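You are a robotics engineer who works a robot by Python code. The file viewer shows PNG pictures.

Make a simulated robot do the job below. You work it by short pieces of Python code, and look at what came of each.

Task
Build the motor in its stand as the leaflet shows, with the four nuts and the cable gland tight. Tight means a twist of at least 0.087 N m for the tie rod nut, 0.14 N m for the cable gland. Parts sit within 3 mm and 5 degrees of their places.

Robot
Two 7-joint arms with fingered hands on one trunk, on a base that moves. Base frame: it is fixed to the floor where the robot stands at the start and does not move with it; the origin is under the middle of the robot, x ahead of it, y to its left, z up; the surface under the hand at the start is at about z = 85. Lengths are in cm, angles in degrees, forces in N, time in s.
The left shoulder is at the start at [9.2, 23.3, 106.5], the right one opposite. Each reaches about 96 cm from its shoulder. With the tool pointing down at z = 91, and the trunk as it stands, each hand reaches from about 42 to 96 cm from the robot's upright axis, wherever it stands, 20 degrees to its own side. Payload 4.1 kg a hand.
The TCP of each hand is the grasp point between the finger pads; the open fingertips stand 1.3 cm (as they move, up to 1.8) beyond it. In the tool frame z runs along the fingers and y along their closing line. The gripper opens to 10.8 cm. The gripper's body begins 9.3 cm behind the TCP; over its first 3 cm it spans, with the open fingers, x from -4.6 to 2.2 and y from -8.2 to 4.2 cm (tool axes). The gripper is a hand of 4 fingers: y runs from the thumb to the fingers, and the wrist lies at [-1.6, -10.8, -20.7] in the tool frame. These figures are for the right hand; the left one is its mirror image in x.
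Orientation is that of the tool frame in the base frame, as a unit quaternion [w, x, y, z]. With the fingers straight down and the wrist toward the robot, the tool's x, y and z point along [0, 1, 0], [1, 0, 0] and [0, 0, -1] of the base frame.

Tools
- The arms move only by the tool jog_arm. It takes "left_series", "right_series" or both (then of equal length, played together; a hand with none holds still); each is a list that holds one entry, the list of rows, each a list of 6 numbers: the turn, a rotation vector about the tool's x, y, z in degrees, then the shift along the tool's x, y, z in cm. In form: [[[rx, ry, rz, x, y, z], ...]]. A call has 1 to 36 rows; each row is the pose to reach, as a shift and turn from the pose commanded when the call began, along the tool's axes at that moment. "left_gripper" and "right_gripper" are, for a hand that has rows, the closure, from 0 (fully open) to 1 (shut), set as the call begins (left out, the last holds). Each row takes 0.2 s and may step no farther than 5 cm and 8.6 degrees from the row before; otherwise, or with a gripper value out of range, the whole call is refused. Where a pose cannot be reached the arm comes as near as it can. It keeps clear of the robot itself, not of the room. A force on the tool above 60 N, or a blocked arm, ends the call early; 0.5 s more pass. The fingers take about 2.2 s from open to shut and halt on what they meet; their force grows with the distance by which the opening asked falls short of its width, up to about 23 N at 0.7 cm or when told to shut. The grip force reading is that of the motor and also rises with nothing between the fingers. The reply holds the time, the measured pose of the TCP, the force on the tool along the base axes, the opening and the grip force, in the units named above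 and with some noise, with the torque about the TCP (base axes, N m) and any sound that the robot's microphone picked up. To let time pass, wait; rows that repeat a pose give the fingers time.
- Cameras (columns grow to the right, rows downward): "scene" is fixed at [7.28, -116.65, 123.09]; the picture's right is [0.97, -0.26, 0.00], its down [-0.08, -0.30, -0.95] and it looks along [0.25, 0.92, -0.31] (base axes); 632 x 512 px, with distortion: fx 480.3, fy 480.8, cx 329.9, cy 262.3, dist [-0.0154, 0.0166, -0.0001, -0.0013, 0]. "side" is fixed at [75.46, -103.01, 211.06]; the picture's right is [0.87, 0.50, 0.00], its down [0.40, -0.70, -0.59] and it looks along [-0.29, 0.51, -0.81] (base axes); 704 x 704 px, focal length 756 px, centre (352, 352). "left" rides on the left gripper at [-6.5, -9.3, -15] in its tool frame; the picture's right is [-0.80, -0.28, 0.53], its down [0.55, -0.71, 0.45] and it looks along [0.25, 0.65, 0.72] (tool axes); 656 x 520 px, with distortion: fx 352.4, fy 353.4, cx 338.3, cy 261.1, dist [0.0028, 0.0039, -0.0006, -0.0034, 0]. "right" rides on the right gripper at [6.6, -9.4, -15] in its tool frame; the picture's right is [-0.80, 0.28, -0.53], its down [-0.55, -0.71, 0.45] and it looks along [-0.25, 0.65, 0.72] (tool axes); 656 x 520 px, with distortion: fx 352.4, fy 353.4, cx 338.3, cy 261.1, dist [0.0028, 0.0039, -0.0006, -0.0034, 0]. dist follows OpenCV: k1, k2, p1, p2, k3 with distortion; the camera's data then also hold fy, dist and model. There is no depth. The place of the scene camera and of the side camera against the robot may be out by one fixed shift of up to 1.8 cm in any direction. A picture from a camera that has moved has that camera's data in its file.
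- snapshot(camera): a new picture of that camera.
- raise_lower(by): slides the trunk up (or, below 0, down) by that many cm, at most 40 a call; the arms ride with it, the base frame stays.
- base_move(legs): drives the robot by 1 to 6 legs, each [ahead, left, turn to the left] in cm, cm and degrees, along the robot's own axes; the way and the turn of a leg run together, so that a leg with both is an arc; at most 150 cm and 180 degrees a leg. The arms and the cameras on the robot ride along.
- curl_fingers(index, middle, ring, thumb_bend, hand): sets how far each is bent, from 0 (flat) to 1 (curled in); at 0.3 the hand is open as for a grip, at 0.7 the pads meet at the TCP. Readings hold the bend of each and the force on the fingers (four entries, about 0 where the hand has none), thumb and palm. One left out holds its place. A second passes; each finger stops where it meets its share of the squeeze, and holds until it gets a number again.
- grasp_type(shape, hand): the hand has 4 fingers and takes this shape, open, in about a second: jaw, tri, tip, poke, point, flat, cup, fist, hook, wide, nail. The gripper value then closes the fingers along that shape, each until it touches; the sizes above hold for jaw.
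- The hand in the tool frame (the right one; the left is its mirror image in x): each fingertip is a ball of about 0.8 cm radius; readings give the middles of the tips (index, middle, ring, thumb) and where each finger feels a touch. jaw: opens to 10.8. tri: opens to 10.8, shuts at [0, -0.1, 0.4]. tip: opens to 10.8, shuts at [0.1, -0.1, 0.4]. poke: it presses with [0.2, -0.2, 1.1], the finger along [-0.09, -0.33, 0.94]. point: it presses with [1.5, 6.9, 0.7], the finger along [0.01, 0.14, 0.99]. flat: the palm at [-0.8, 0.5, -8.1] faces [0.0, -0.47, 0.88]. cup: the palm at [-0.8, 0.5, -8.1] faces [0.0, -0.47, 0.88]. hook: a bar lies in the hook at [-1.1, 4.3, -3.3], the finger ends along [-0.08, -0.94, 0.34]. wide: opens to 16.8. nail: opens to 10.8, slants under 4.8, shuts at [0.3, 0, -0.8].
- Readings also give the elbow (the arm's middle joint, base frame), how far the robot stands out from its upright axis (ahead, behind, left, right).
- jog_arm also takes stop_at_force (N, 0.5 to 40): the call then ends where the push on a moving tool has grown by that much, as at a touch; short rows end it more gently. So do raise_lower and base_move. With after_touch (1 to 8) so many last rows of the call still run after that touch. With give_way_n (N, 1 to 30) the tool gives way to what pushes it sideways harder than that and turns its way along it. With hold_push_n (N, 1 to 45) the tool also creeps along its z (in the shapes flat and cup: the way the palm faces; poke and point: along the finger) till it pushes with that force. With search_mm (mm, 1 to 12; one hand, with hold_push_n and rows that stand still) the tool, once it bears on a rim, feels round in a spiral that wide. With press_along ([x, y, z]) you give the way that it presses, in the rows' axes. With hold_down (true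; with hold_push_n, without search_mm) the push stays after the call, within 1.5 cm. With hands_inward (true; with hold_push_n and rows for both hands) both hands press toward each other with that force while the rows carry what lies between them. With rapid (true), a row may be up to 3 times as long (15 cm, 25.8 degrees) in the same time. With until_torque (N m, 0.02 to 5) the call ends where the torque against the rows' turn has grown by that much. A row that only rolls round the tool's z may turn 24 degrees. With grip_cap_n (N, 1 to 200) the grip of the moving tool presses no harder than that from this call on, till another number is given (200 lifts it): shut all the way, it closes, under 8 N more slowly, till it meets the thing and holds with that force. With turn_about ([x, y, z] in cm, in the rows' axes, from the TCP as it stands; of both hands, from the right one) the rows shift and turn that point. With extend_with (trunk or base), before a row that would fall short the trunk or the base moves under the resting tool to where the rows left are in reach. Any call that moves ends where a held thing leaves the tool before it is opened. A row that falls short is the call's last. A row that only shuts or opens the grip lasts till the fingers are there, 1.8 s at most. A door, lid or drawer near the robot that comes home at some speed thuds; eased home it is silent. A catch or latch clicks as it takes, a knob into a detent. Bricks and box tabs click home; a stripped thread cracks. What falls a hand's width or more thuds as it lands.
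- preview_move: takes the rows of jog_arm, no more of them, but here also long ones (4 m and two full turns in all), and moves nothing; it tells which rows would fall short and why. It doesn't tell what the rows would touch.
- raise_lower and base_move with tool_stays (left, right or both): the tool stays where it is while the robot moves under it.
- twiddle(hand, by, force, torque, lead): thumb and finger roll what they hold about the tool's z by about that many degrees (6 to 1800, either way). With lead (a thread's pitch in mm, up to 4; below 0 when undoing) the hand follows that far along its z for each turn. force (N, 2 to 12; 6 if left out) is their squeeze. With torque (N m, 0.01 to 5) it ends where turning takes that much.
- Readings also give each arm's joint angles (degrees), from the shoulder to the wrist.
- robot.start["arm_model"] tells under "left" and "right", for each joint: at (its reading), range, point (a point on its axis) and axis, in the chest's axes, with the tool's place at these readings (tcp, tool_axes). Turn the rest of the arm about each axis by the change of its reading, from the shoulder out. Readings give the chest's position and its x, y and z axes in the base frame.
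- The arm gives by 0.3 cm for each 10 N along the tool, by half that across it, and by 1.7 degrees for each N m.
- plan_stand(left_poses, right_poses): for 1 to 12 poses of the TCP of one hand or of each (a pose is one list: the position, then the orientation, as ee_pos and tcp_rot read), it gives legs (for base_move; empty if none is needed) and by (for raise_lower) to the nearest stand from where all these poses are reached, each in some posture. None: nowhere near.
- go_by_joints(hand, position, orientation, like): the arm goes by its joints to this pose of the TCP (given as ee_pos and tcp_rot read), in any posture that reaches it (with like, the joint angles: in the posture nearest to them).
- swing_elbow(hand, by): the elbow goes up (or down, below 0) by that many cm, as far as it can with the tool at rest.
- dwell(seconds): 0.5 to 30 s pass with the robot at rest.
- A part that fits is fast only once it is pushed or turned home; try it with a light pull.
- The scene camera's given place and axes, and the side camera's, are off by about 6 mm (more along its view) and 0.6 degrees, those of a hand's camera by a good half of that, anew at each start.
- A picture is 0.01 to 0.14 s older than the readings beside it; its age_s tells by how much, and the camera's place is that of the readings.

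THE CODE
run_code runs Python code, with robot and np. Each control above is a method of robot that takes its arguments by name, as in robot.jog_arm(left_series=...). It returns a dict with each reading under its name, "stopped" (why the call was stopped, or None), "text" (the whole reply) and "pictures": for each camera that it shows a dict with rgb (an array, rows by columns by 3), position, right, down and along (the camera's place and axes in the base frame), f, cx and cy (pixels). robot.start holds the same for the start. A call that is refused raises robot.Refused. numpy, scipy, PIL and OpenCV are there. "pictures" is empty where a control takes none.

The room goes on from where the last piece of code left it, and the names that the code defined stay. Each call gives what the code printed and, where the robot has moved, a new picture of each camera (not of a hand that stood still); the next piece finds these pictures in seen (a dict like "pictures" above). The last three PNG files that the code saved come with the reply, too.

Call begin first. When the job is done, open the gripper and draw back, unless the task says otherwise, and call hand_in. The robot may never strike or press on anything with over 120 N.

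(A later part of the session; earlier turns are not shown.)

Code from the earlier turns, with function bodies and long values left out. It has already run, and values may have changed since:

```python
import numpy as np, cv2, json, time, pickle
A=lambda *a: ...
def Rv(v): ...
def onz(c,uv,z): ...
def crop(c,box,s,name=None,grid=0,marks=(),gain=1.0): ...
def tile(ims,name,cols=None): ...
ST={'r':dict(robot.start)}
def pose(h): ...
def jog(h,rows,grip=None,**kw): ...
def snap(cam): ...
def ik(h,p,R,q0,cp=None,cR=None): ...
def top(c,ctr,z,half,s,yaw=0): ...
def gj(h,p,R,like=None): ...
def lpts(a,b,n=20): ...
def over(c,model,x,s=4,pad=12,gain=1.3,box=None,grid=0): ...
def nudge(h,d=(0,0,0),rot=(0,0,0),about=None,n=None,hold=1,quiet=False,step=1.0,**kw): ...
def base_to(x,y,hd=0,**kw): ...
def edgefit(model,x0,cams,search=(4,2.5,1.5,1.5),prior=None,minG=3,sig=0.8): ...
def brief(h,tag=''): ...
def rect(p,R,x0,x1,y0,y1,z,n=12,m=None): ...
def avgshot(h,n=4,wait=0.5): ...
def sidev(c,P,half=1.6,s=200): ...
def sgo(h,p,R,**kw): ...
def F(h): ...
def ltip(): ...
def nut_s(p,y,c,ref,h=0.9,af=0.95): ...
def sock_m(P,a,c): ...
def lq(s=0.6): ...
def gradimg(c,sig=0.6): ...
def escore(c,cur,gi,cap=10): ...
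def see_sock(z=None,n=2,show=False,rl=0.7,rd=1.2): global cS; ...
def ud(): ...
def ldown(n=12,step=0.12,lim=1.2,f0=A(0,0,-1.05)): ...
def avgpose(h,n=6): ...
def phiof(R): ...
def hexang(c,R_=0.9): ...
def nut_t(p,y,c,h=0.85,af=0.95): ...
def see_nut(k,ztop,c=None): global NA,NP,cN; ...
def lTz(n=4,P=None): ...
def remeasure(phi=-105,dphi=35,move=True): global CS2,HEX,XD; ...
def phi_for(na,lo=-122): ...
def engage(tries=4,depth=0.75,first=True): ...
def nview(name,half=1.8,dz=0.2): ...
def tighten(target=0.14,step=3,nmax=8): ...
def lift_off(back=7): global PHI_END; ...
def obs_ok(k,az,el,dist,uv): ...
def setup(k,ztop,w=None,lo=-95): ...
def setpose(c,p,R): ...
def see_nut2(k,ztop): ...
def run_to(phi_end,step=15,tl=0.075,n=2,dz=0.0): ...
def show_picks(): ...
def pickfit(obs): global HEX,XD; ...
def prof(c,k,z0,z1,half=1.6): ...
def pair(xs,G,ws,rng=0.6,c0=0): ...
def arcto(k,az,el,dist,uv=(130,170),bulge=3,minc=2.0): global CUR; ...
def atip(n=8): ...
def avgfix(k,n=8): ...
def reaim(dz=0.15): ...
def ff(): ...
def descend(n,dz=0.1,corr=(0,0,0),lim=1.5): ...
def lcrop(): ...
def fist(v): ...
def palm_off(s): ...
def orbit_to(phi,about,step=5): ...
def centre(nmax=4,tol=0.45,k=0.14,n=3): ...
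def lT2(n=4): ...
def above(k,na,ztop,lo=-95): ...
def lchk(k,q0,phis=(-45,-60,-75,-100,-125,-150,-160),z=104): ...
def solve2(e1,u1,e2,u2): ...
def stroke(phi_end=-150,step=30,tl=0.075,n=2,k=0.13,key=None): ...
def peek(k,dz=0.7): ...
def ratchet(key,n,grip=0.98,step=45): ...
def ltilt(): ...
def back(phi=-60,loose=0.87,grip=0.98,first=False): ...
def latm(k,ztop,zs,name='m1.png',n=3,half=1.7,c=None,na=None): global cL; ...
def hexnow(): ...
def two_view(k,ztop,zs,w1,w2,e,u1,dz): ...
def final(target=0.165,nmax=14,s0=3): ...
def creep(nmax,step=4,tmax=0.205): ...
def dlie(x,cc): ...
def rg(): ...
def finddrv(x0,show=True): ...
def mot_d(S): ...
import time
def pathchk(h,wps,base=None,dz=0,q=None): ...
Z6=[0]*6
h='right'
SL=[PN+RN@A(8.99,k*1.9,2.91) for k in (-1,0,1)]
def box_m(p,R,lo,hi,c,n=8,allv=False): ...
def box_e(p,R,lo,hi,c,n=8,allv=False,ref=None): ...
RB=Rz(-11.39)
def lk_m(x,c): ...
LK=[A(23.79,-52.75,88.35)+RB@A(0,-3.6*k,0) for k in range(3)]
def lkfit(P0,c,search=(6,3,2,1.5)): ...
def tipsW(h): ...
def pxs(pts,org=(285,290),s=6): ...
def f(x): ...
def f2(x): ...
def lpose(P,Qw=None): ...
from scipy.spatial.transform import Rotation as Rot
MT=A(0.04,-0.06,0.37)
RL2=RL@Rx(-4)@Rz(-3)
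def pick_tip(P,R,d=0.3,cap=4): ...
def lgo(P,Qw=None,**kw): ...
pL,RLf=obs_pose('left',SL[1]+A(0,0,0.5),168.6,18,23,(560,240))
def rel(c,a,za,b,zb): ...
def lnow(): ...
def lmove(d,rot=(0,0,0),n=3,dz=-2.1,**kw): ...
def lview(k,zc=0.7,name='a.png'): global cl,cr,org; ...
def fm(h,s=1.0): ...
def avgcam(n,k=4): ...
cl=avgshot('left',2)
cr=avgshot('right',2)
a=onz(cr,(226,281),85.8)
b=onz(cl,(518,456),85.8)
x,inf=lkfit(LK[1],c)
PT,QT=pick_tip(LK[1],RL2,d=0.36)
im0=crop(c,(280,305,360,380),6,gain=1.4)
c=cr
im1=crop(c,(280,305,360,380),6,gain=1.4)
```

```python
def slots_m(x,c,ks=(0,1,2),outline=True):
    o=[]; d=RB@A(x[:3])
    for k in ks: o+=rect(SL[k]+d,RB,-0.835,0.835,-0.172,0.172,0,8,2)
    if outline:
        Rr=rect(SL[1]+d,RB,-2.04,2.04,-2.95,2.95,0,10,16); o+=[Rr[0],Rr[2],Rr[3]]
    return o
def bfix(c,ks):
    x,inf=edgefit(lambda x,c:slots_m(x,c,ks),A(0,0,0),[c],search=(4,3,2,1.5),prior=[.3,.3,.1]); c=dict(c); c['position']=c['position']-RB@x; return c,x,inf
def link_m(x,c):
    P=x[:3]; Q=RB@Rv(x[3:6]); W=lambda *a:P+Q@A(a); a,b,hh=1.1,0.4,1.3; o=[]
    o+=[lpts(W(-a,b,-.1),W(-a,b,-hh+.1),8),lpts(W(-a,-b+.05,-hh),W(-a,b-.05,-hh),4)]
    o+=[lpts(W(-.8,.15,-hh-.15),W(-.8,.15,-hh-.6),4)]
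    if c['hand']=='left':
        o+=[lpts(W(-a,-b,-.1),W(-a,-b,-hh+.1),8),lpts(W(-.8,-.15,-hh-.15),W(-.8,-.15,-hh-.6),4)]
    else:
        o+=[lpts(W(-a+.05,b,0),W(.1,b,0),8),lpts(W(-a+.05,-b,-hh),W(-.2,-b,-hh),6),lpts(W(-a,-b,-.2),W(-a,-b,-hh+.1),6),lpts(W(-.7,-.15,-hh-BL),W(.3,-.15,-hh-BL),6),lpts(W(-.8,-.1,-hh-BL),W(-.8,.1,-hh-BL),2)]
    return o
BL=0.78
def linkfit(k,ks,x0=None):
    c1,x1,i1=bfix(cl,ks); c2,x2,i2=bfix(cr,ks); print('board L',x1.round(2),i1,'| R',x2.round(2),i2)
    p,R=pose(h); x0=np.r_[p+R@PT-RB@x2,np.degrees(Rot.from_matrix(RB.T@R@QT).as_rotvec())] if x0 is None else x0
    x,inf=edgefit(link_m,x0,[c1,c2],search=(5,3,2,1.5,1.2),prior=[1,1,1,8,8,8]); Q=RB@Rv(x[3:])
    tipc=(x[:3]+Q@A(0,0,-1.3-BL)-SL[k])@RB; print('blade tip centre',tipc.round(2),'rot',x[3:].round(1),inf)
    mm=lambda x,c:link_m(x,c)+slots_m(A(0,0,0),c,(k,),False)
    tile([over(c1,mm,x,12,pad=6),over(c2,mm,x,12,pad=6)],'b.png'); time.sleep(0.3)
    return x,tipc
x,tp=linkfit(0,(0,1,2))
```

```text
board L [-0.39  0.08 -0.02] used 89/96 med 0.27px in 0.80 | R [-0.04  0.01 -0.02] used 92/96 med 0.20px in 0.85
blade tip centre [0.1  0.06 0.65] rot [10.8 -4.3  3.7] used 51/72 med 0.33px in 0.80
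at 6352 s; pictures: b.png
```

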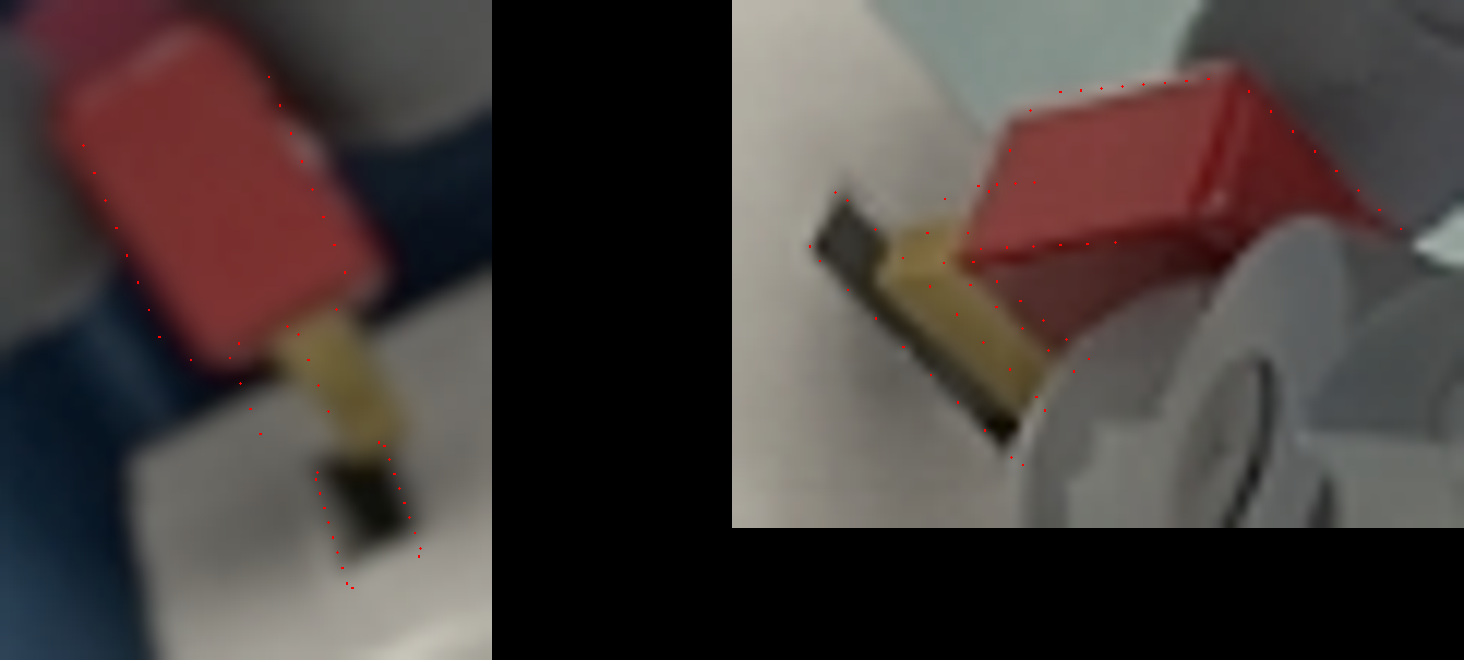

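```python
def bfix(c,ks):
    pr=[.03,.3,.3] if c['hand']=='left' else [.3,.3,.1]
    x,inf=edgefit(lambda x,c:slots_m(x,c,ks),A(0,0,0),[c],search=(4,3,2,1.5),prior=pr); c=dict(c); c['position']=c['position']-RB@x; return c,x,inf
import re
def score(inf):
    m=re.findall(r'[\d.]+',inf); return float(m[0])/float(m[1])*float(m[3])-0.3*float(m[2])
def linkfit(k,ks,starts=None,show=True,model=None):
    global PT,QT
    model=model or link_m
    c1,x1,i1=bfix(cl,ks); c2,x2,i2=bfix(cr,ks); print('board L',x1.round(2),i1,'| R',x2.round(2),i2)
    p,R=c2['tp'],c2['tR']; x0=np.r_[p+R@PT-RB@x2,np.degrees(Rot.from_matrix(RB.T@R@QT).as_rotvec())]; best=None
    for d in starts or [(0,0,0)]:
        x,inf=edgefit(model,x0+np.r_[RB@A(d),0,0,0],[c1,c2],search=(3,2,1.5,1.2),prior=[1,1,1,4,4,4])
        if best is None or score(inf)>score(best[1]): best=(x,inf)
    x,inf=best; Q=RB@Rv(x[3:]); PT=R.T@(x[:3]+RB@x2-p); QT=R.T@Q
    tipc=(x[:3]+Q@A(0,0,-1.3-BL)-SL[k])@RB; print('blade tip centre',tipc.round(2),'rot',x[3:].round(1),inf)
    mm=lambda x,c:model(x,c)+slots_m(A(0,0,0),c,(k,),False)
    if show: tile([over(c1,mm,x,12,pad=6),over(c2,mm,x,12,pad=6)],'b.png'); time.sleep(0.3)
    return x,tipc
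x,tp=linkfit(0,(0,1,2),[(a,b,c_) for a in (0,0.2) for b in (-0.1,-0.25) for c_ in (0,-0.2)])
```

```text
board L [-0.01  0.08 -0.04] used 82/96 med 0.27px in 0.84 | R [-0.04  0.01 -0.02] used 92/96 med 0.20px in 0.85
blade tip centre [-0.   -0.26  0.54] rot [-0.3  0.6  0.4] used 64/72 med 0.23px in 0.89
at 6352 s; pictures: b.png
```

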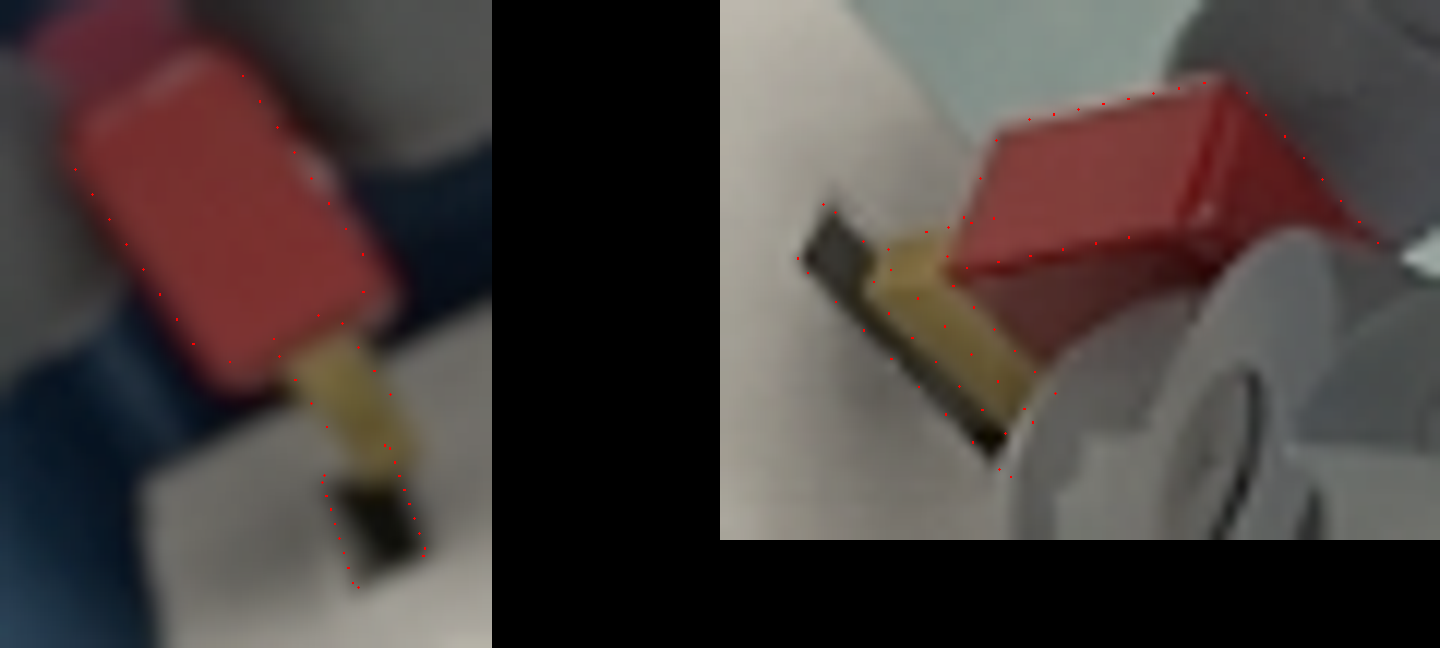

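```python
BL=0.85
lmove((0,0.26,-0.2)); lview(0); x,tp=linkfit(0,(0,1,2),[(0,0,0),(0,0.08,0),(0,-0.08,0)]); print(ST['r']['right_joint angles'])
```

```text
[r] t=6354 p=[ 29.43 -15.61  98.2 ] yaw=82.3 tilt=20.3 F=[-0.1 -0.3  0.2] T=[0.02 0.04 0.01] w=0.05 g=4.0 ff=[4.8, 0.0, 0.0, 0.0, 5.0, 0.1]  
board L [-0.    0.07 -0.04] used 83/96 med 0.33px in 0.81 | R [-0.01  0.04 -0.05] used 88/96 med 0.24px in 0.90
blade tip centre [ 0.02 -0.01  0.28] rot [ 2.1 -0.5  1. ] used 65/72 med 0.19px in 0.92
[42.3, 14.4, -60.1, 102.9, 29.6, -63.4, -8.0]
at 6354 s; pictures: scene, side, a.png, b.png
```

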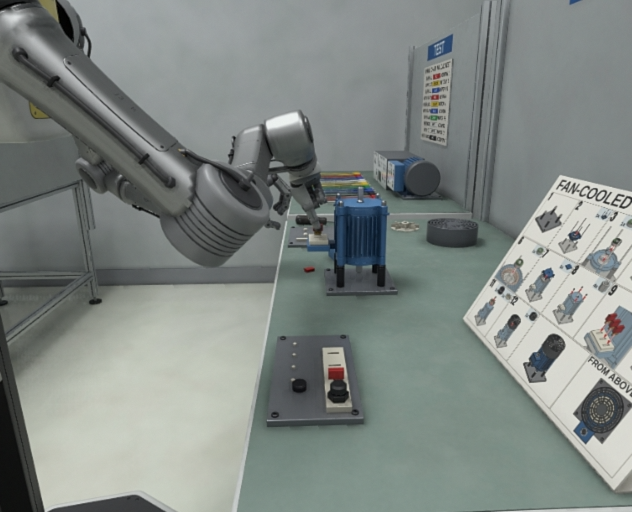

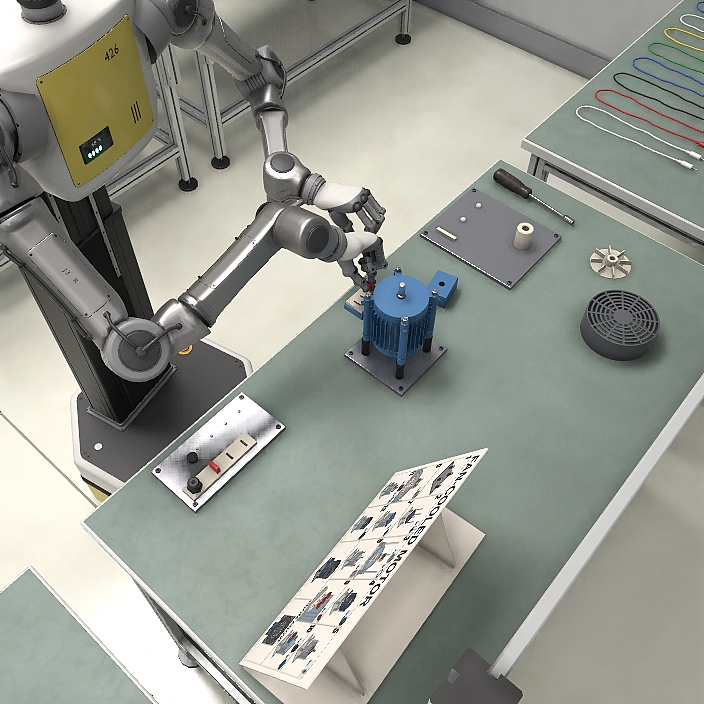

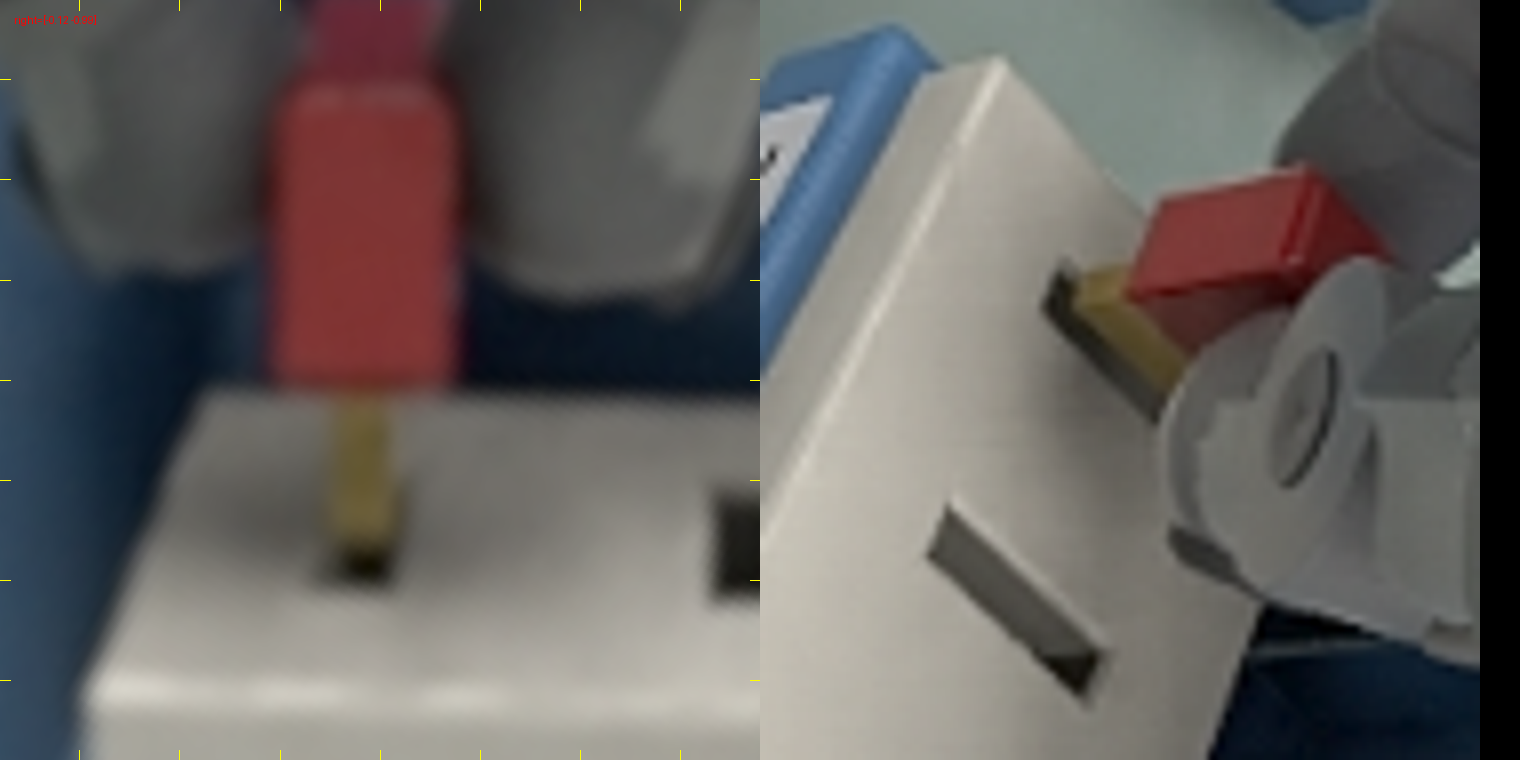

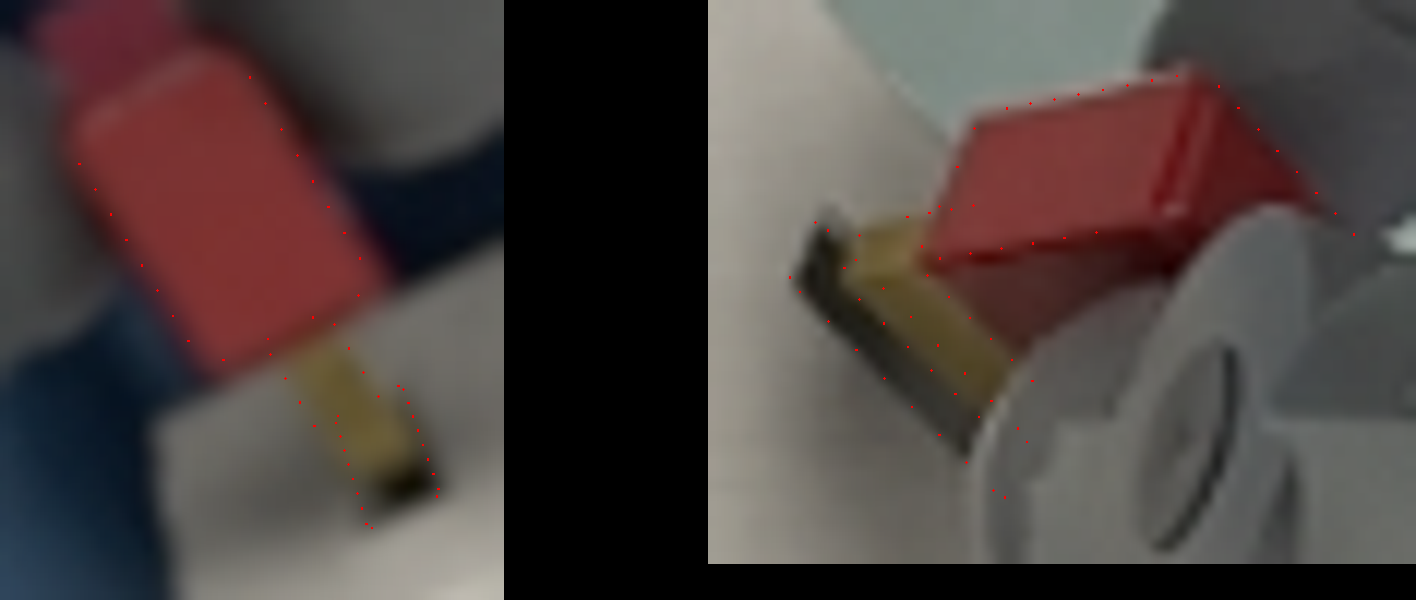

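```python
def redc(c,box=(290,305,350,360)):
    a=c['rgb'][box[1]:box[3],box[0]:box[2]].astype(float); m=np.clip((a[...,0]-np.maximum(a[...,1],a[...,2])*1.5)/25,0,1); Y,X=np.mgrid[:m.shape[0],:m.shape[1]]
    return A((X*m).sum()/m.sum(),(Y*m).sum()/m.sum(),m.sum()/30)
def ldesc(n,dz=0.14,k=0,tol=1.0):
    c=snap('right'); r0=redc(c); ims=[]; ims2=[]
    for i in range(n):
        t0=ST['r']['clock']; nudge(h,(0,0,-dz),n=1,hold=1,quiet=True); f_=F(h); c=snap('right'); d=redc(c)-r0; c2=snap('left')
        print(i,round(ST['r']['clock']-t0,1),lnow().round(2),d.round(1),(A(f_)@RB).round(1),ST['r']['right_finger forces'][0],ST['r']['right_finger forces'][4])
        ims.append(crop(c,(280,310,350,375),4.5,gain=1.4)); ims2.append(sidev(c2,SL[k]+A(0,0,0.8),1.5,100))
        if np.hypot(d[0],d[1])>tol: print('shifted'); break
    tile(ims+ims2,'a.png',len(ims)); time.sleep(0.3)
ldesc(5)
```

```text
0 0.9 [ 29.74 -15.65  98.07] [ 0.7 -0.1  0.5] [-0.2 -0.4 -0.2] 4.8 4.8
1 0.8 [ 29.84 -15.7   97.97] [-3.3 -0.6 -2.7] [-0.8 -0.2  1.3] 0.0 0.0
shifted
at 6357 s; pictures: scene, side, a.png
```

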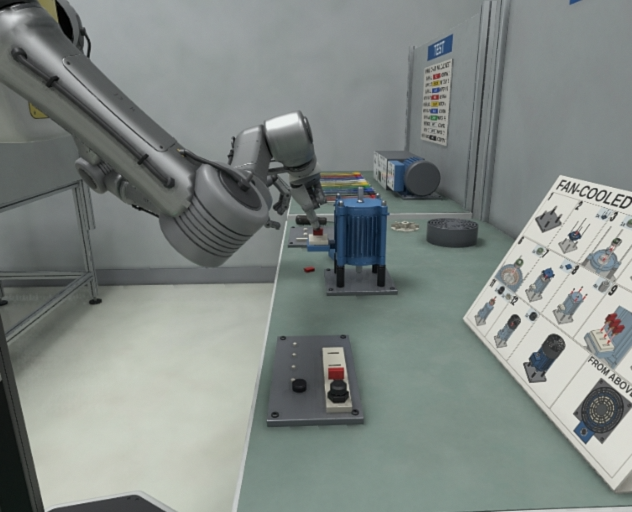

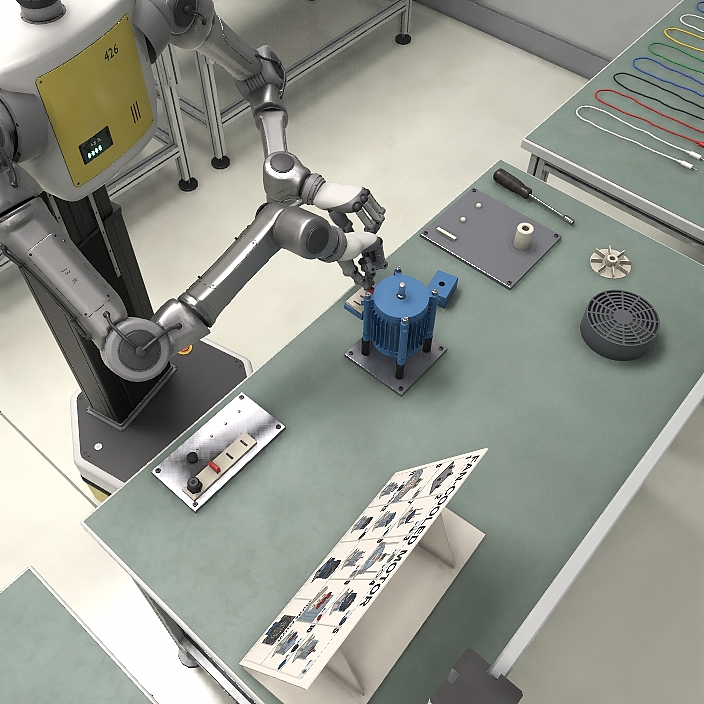

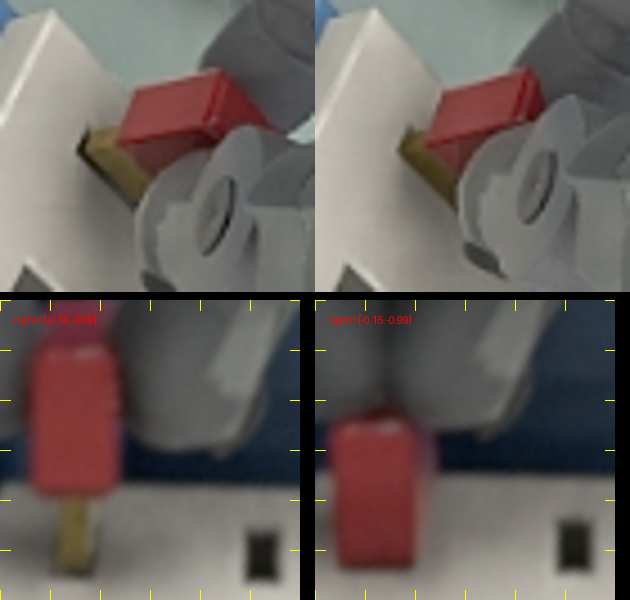

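```python
print(ST['last']['text'][-200:]); print(ST['r']['right_fingertips'])
jog(h,[Z6]*2,grip=0.85); nudge(h,(0,0,1.5),step=0.5); print('heard' in ST['last'])
lview(0)
def seatfit(k,ks):
    c1,x1,i1=bfix(cl,ks); c2,x2,i2=bfix(cr,ks); x0=np.r_[SL[k]+A(0,0,1.35),0,0,0]
    m=lambda x,c:box_e(x[:3],RB@Rv(x[3:]),(-1.1,-.4,-1.3),(1.1,.4,0),c,ref=(x0[:3],RB,(-1.1,-.4,-1.3),(1.1,.4,0)))
    best=max((edgefit(m,x0+np.r_[0,0,dz,0,0,0],[c1,c2],search=(3,2,1.5,1.2),prior=[1,1,1,4,4,4]) for dz in (0,0.15,0.3)),key=lambda b:score(b[1]))
    x=best[0]; print('link',k,'top centre rel. slot',((x[:3]-SL[k])@RB).round(2),'rot',x[3:].round(1),best[1]); return x
seatfit(0,(1,2))
```

```text
taken
[[0.2, 0.76, 0.45], [-0.94, -0.3, -5.94], [-2.73, -0.65, -6.64], [0.16, -0.74, 0.33]]
[r] t=6359 p=[ 29.45 -15.59  99.55] yaw=82.3 tilt=20.4 F=[ 0.4 -1.   0. ] T=[ 0.    0.02 -0.01] w=1.82 g=0.1 ff=[0.0, 0.1, 0.0, 0.1, 0.0, 0.0]  
False
link 0 top centre rel. slot [ 0.01 -0.01  1.47] rot [ 0.9 -1.1 -1.2] used 71/96 med 0.19px in 0.83
at 6359 s; pictures: scene, right, side, a.png
```

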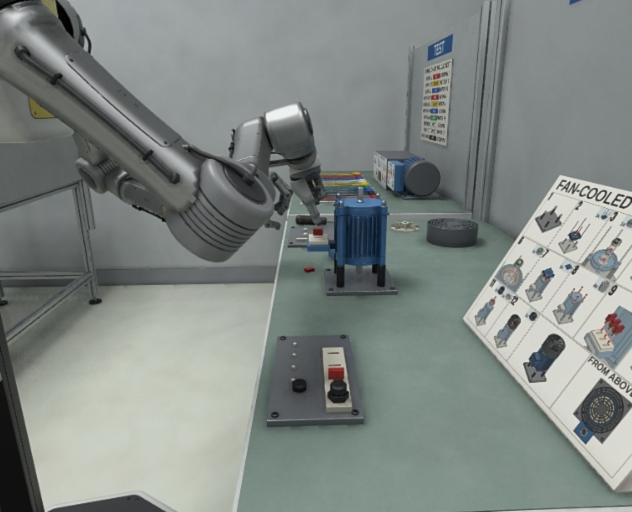

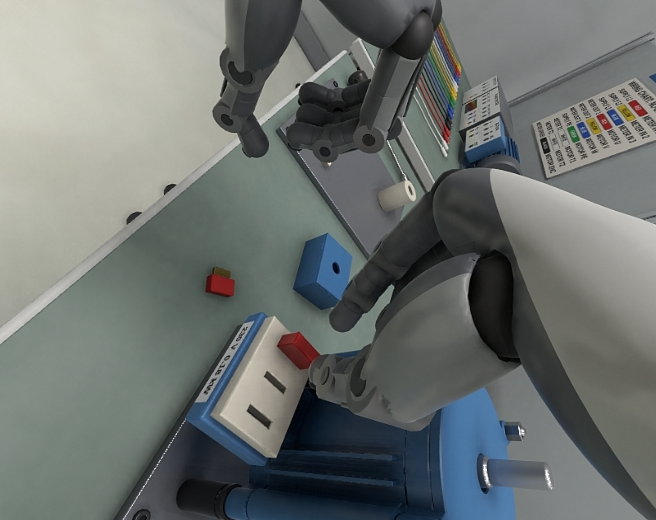

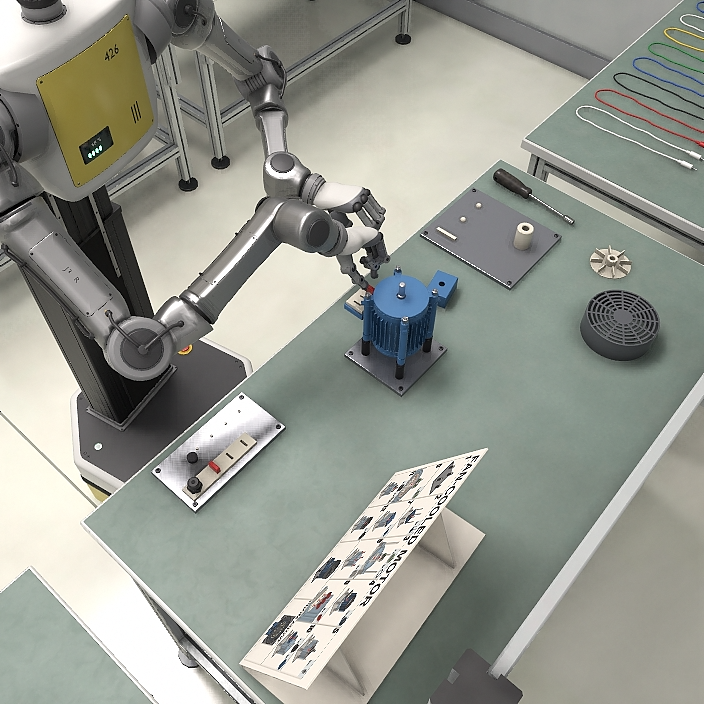

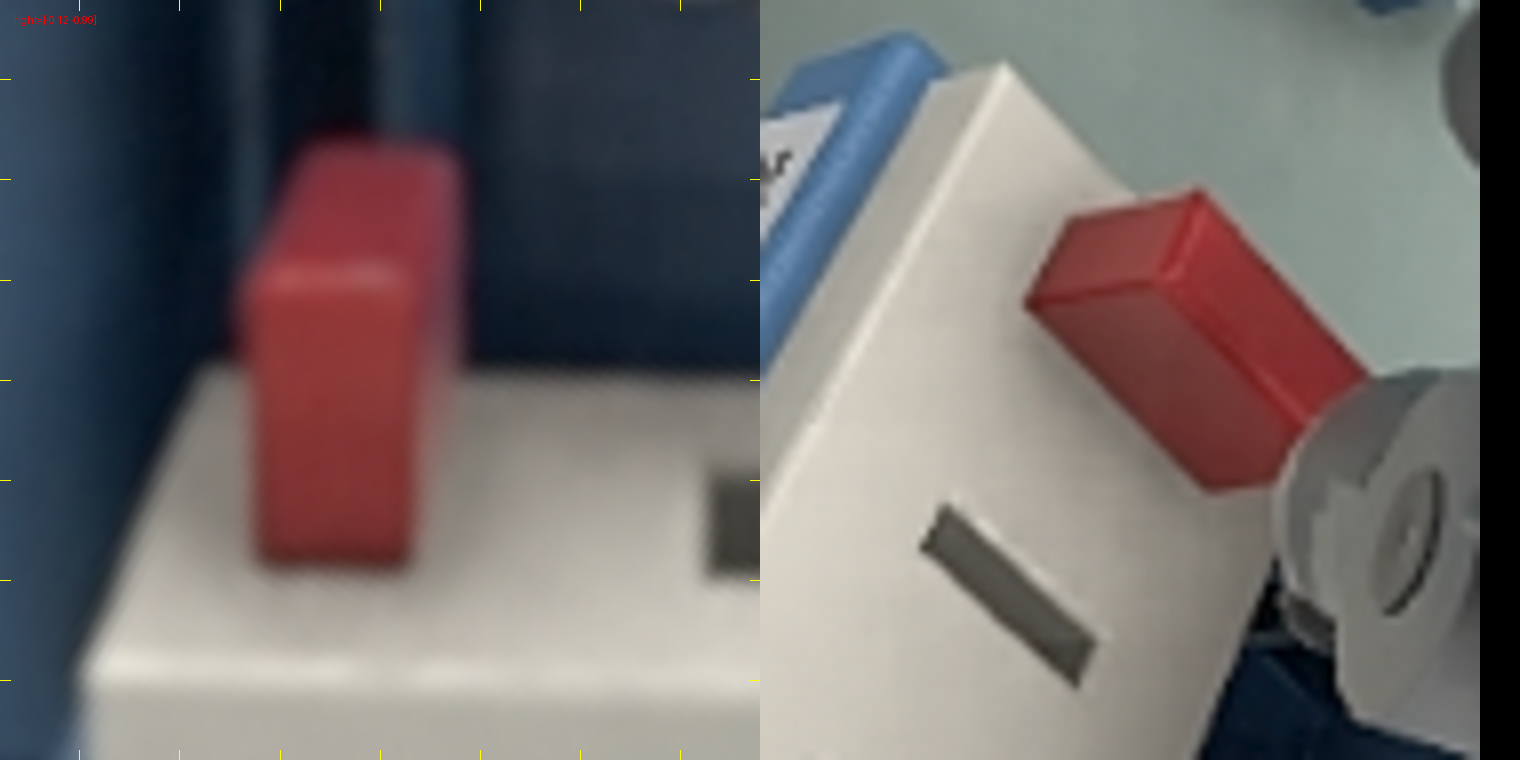

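```python
def heard():
    t=ST['last'].get('heard'); return t
def press(P,fi=0,fmax=10,n=12,dz=0.1,start=0.25,R=None,zmin=None):
    """press with fingertip fi on the point P (top of the thing)"""
    p,R0=pose(h); R=R0 if R is None else R; t=A(ST['r'][h+'_fingertips'])[fi]
    sgo(h,A(P)+A(0,0,0.8+start+0.6)-R@t,R,step=0.6,quiet=True); d=A(P)+A(0,0,0.8+start)-tipsW(h)[fi]; nudge(h,d,step=0.3,quiet=True); f0=fm(h,1.0)
    for i in range(n):
        r=nudge(h,(0,0,-dz),n=1,hold=3,quiet=True); f_=A(r[h+'_wrist_force'])-f0; T=tipsW(h)[fi]
        print(i,((T-P)@RB).round(2),'F',(f_@RB).round(1),'ff',r[h+'_finger forces'][0],r[h+'_finger forces'][4],r.get('heard'))
        if f_[2]>fmax or r[h+'_finger forces'][0]>fmax or r.get('heard'): break
press(SL[0]+A(0,0,1.47),fmax=9)
lview(0); seatfit(0,(1,2))
```

```text
0 [-0.15  0.04  0.95] F [-1.1 -0.2 -2.3] ff 1.7 0.1 None
1 [0.13 0.14 0.97] F [-1.6 -0.7  1.6] ff 4.2 0.0 None
2 [0.12 0.15 0.96] F [-0.2 -0.7  3.2] ff 6.3 0.1 None
3 [0.14 0.18 0.94] F [-1.9  0.1  5.4] ff 8.2 0.0 None
4 [0.14 0.17 0.94] F [-1.1 -0.9  6.1] ff 8.1 0.0 None
5 [0.12 0.05 0.87] F [-2.  -1.5  9.6] ff 12.5 0.0 None
link 0 top centre rel. slot [ 0.04 -0.    1.46] rot [ 1.1  0.2 -1.1] used 79/96 med 0.15px in 0.90
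at 6369 s; pictures: scene, right, side, a.png
```

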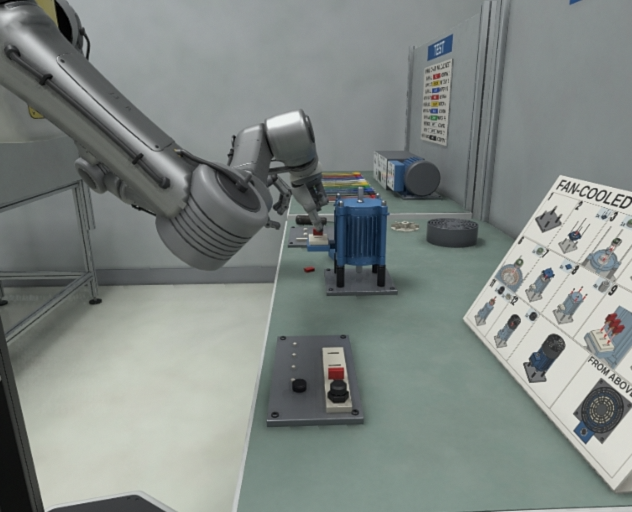

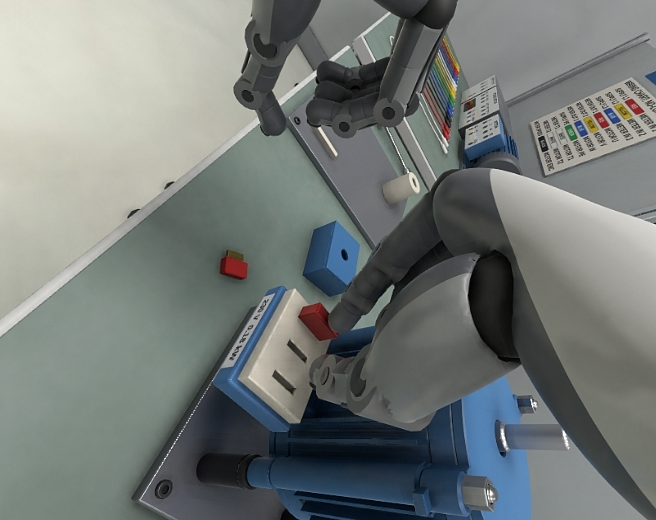

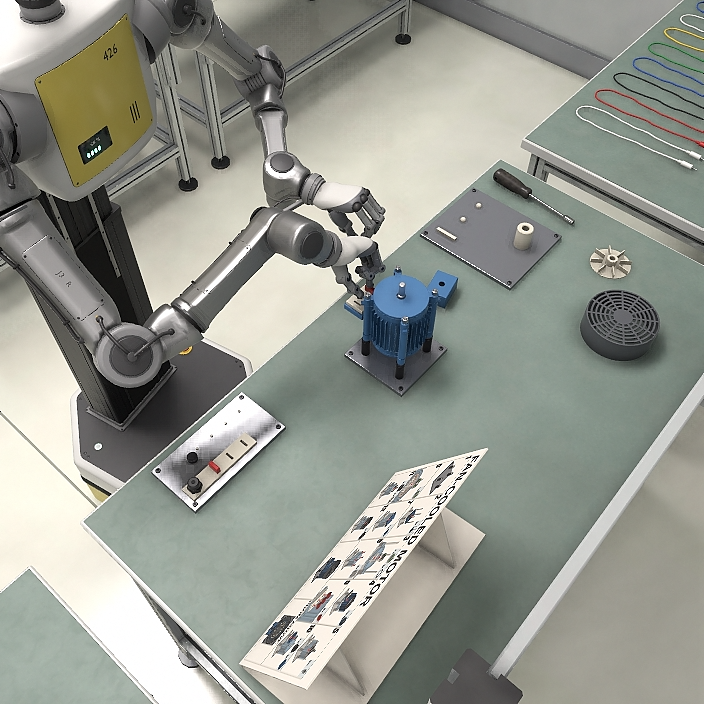

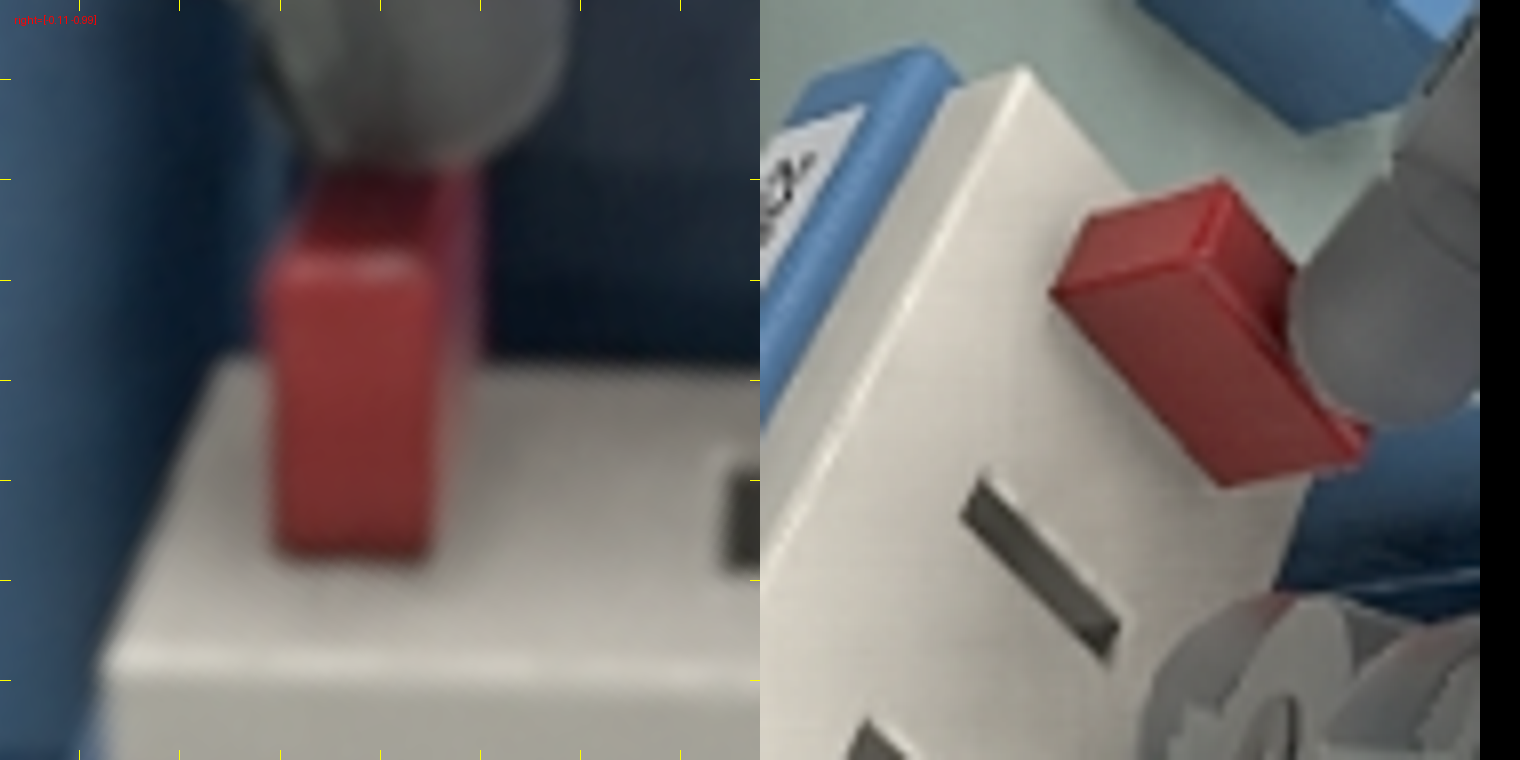

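```python
f0=A(0,0,0)
for i in range(5):
    r=nudge(h,(0,0,-0.1),n=1,hold=3,quiet=True); T=tipsW(h)[0]; c=snap('left'); c=dict(c); c['hand']='left'; _,xb,_=bfix(c,(1,2))
    print(i,((T-SL[0])@RB).round(2),'F',(A(r[h+'_wrist_force'])@RB).round(1),'ff',r[h+'_finger forces'][0],r.get('heard'),'board',xb.round(2))
    if r[h+'_finger forces'][0]>18.5 or r.get('heard'): break
lview(0); seatfit(0,(1,2)); nudge(h,(0,0,1.6),step=0.4)
```

```text
0 [-0.09 -0.01  2.4 ] F [-0.3 -2.7 12.3] ff 12.3 None board [-0.    0.09 -0.05]
1 [-0.12 -0.01  2.45] F [ 0.8 -2.2 15.7] ff 15.4 None board [-0.   -0.16 -0.06]
2 [-0.11 -0.    2.44] F [-0.6 -2.3 16.4] ff 16.6 None board [-0.   -0.07 -0.05]
3 [-0.03 -0.1   2.45] F [-0.8 -2.7 18. ] ff 18.4 None board [-0.   -0.09 -0.05]
4 [-0.02 -0.08  2.43] F [-1.4 -3.8 20.6] ff 20.3 None board [-0.   -0.02 -0.05]
link 0 top centre rel. slot [ 0.05 -0.01  1.45] rot [ 1.4  0.4 -1.1] used 81/96 med 0.14px in 0.88
[r] t=6376 p=[ 29.44 -17.19  98.98] yaw=82.5 tilt=20.3 F=[-0.1  0.4  0.6] T=[-0.01  0.01  0.  ] w=1.85 g=0.1 ff=[0.0, 0.1, 0.1, 0.0, 0.1, 0.0]
at 6376 s; pictures: scene, right, side, a.png
```

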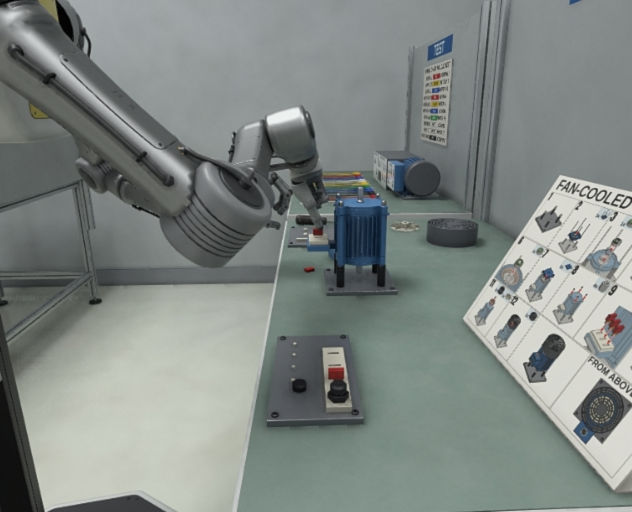

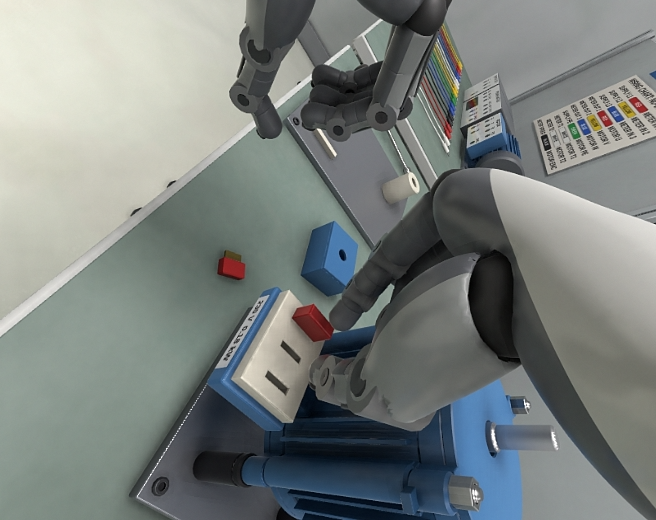

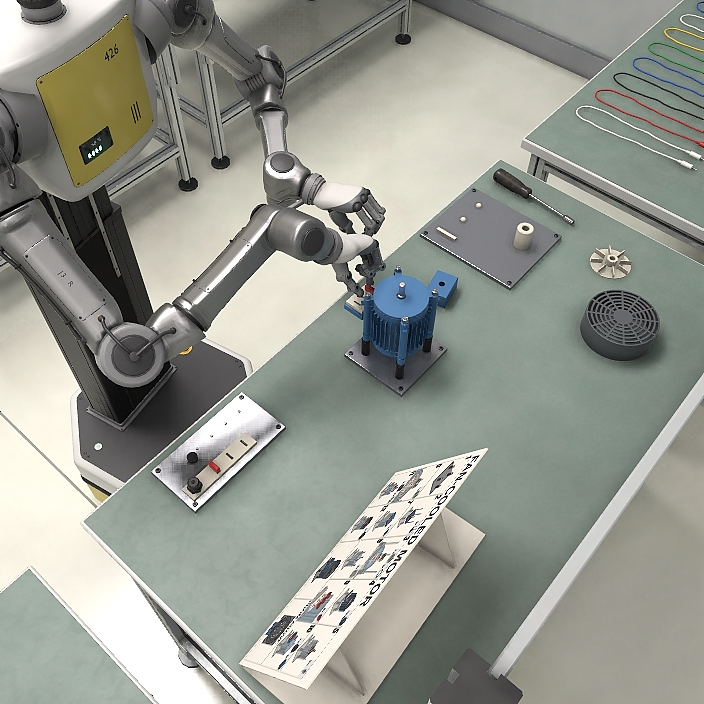

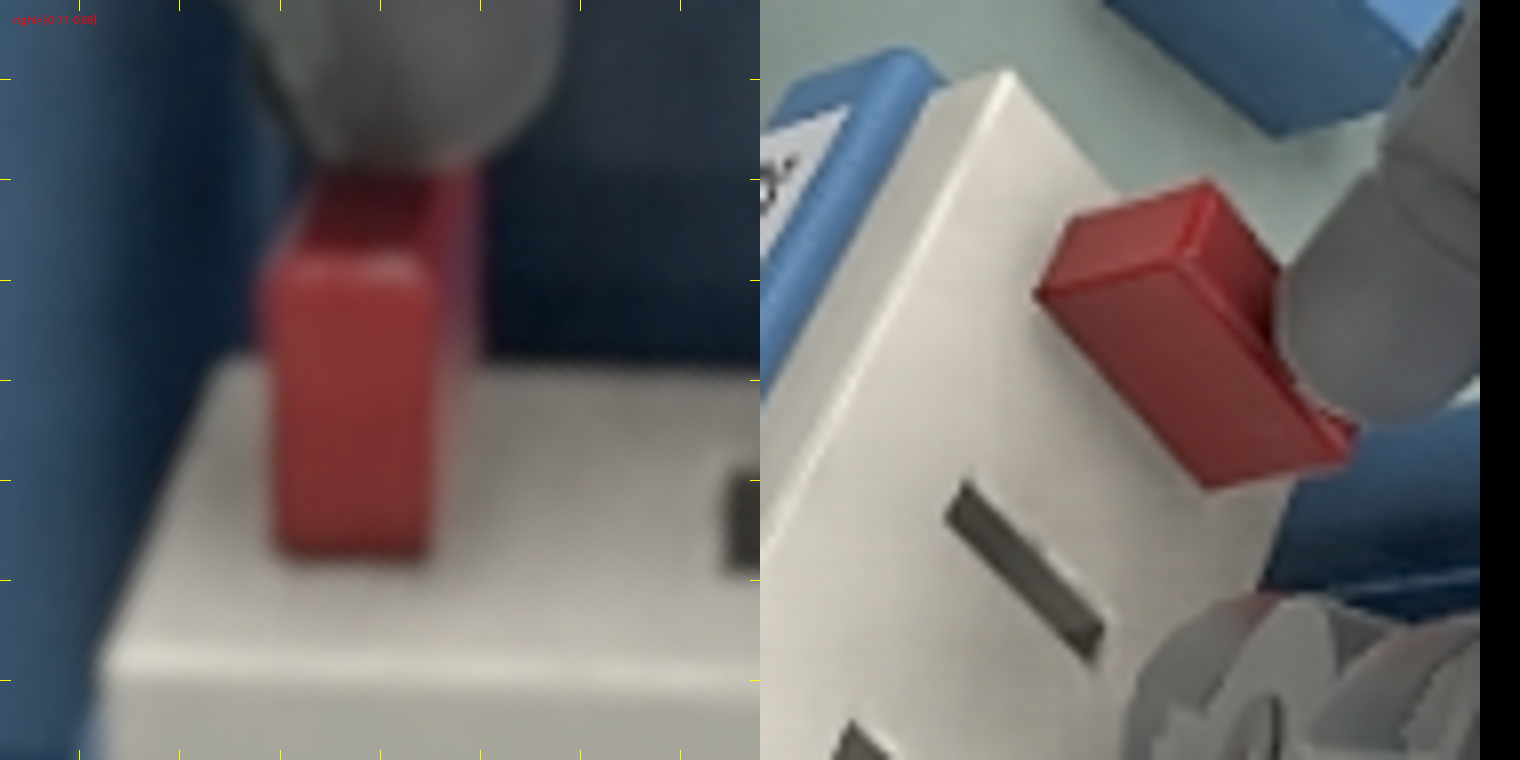

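```python
P=SL[0]+A(0,0,1.46)
sgo(h,P+A(0,0,1.5)-RL2@MT,RL2,step=0.6,quiet=True); sgo(h,P+A(0,0,-0.4)-RL2@MT,RL2,step=0.4,quiet=True); print(((tipsW(h)[[0,3]]-P)@RB).round(2))
jog(h,[Z6]*6,grip=1.0,grip_cap_n=4); brief(h); f0=fm(h,1.5); ims=[]
for i in range(3):
    r=nudge(h,(0,0,0.12),n=1,hold=4,quiet=True); c=snap('left'); ims.append(sidev(c,SL[0]+A(0,0,0.8),1.5,130))
    print(i,((tipsW(h)[[0,3]]-P)@RB).round(2).tolist(),'F',((A(r[h+'_wrist_force'])-f0)@RB).round(1),r[h+'_finger forces'],r.get('heard'))
jog(h,[Z6]*3,grip=0.85); nudge(h,(0,0,1.6),step=0.5); c=snap('left'); ims.append(sidev(c,SL[0]+A(0,0,0.8),1.5,130))
tile(ims,'b.png'); time.sleep(0.3)
```

```text
[[-0.16  1.77 -0.38]
 [ 0.14 -1.47 -0.39]]
[r] t=6380 p=[ 29.65 -15.6   97.18] yaw=82.7 tilt=20.3 F=[-0.3  1.7  2.8] T=[ 0.02 -0.03 -0.04] w=0.0 g=4.0 ff=[5.1, 0.1, 0.0, 0.0, 4.1, 0.0]  heard: pop
0 [[-0.16, 0.72, -0.49], [-0.04, -0.82, -0.37]] F [-1.5 -0.8  0.2] [0.0, 0.0, 0.0, 0.0, 0.0, 0.0] None
1 [[0.02, 0.82, -0.29], [0.08, -0.59, -0.33]] F [-0.9 -1.2  0.3] [0.0, 0.0, 0.1, 0.0, 0.0, 0.0] None
2 [[-0.16, 0.53, 0.3], [0.02, -0.49, 0.33]] F [-0.7 -2.2  4. ] [4.0, 0.0, 0.1, 0.1, 0.0, 0.0] None
[r] t=6393 p=[ 29.67 -15.65  99.18] yaw=82.9 tilt=20.5 F=[ 0.  -0.8  0. ] T=[-0.03  0.02  0.02] w=1.49 g=0.0 ff=[0.0, 0.0, 0.0, 0.1, 0.1, 0.0]
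at 6393 s; pictures: scene, right, side, b.png
```

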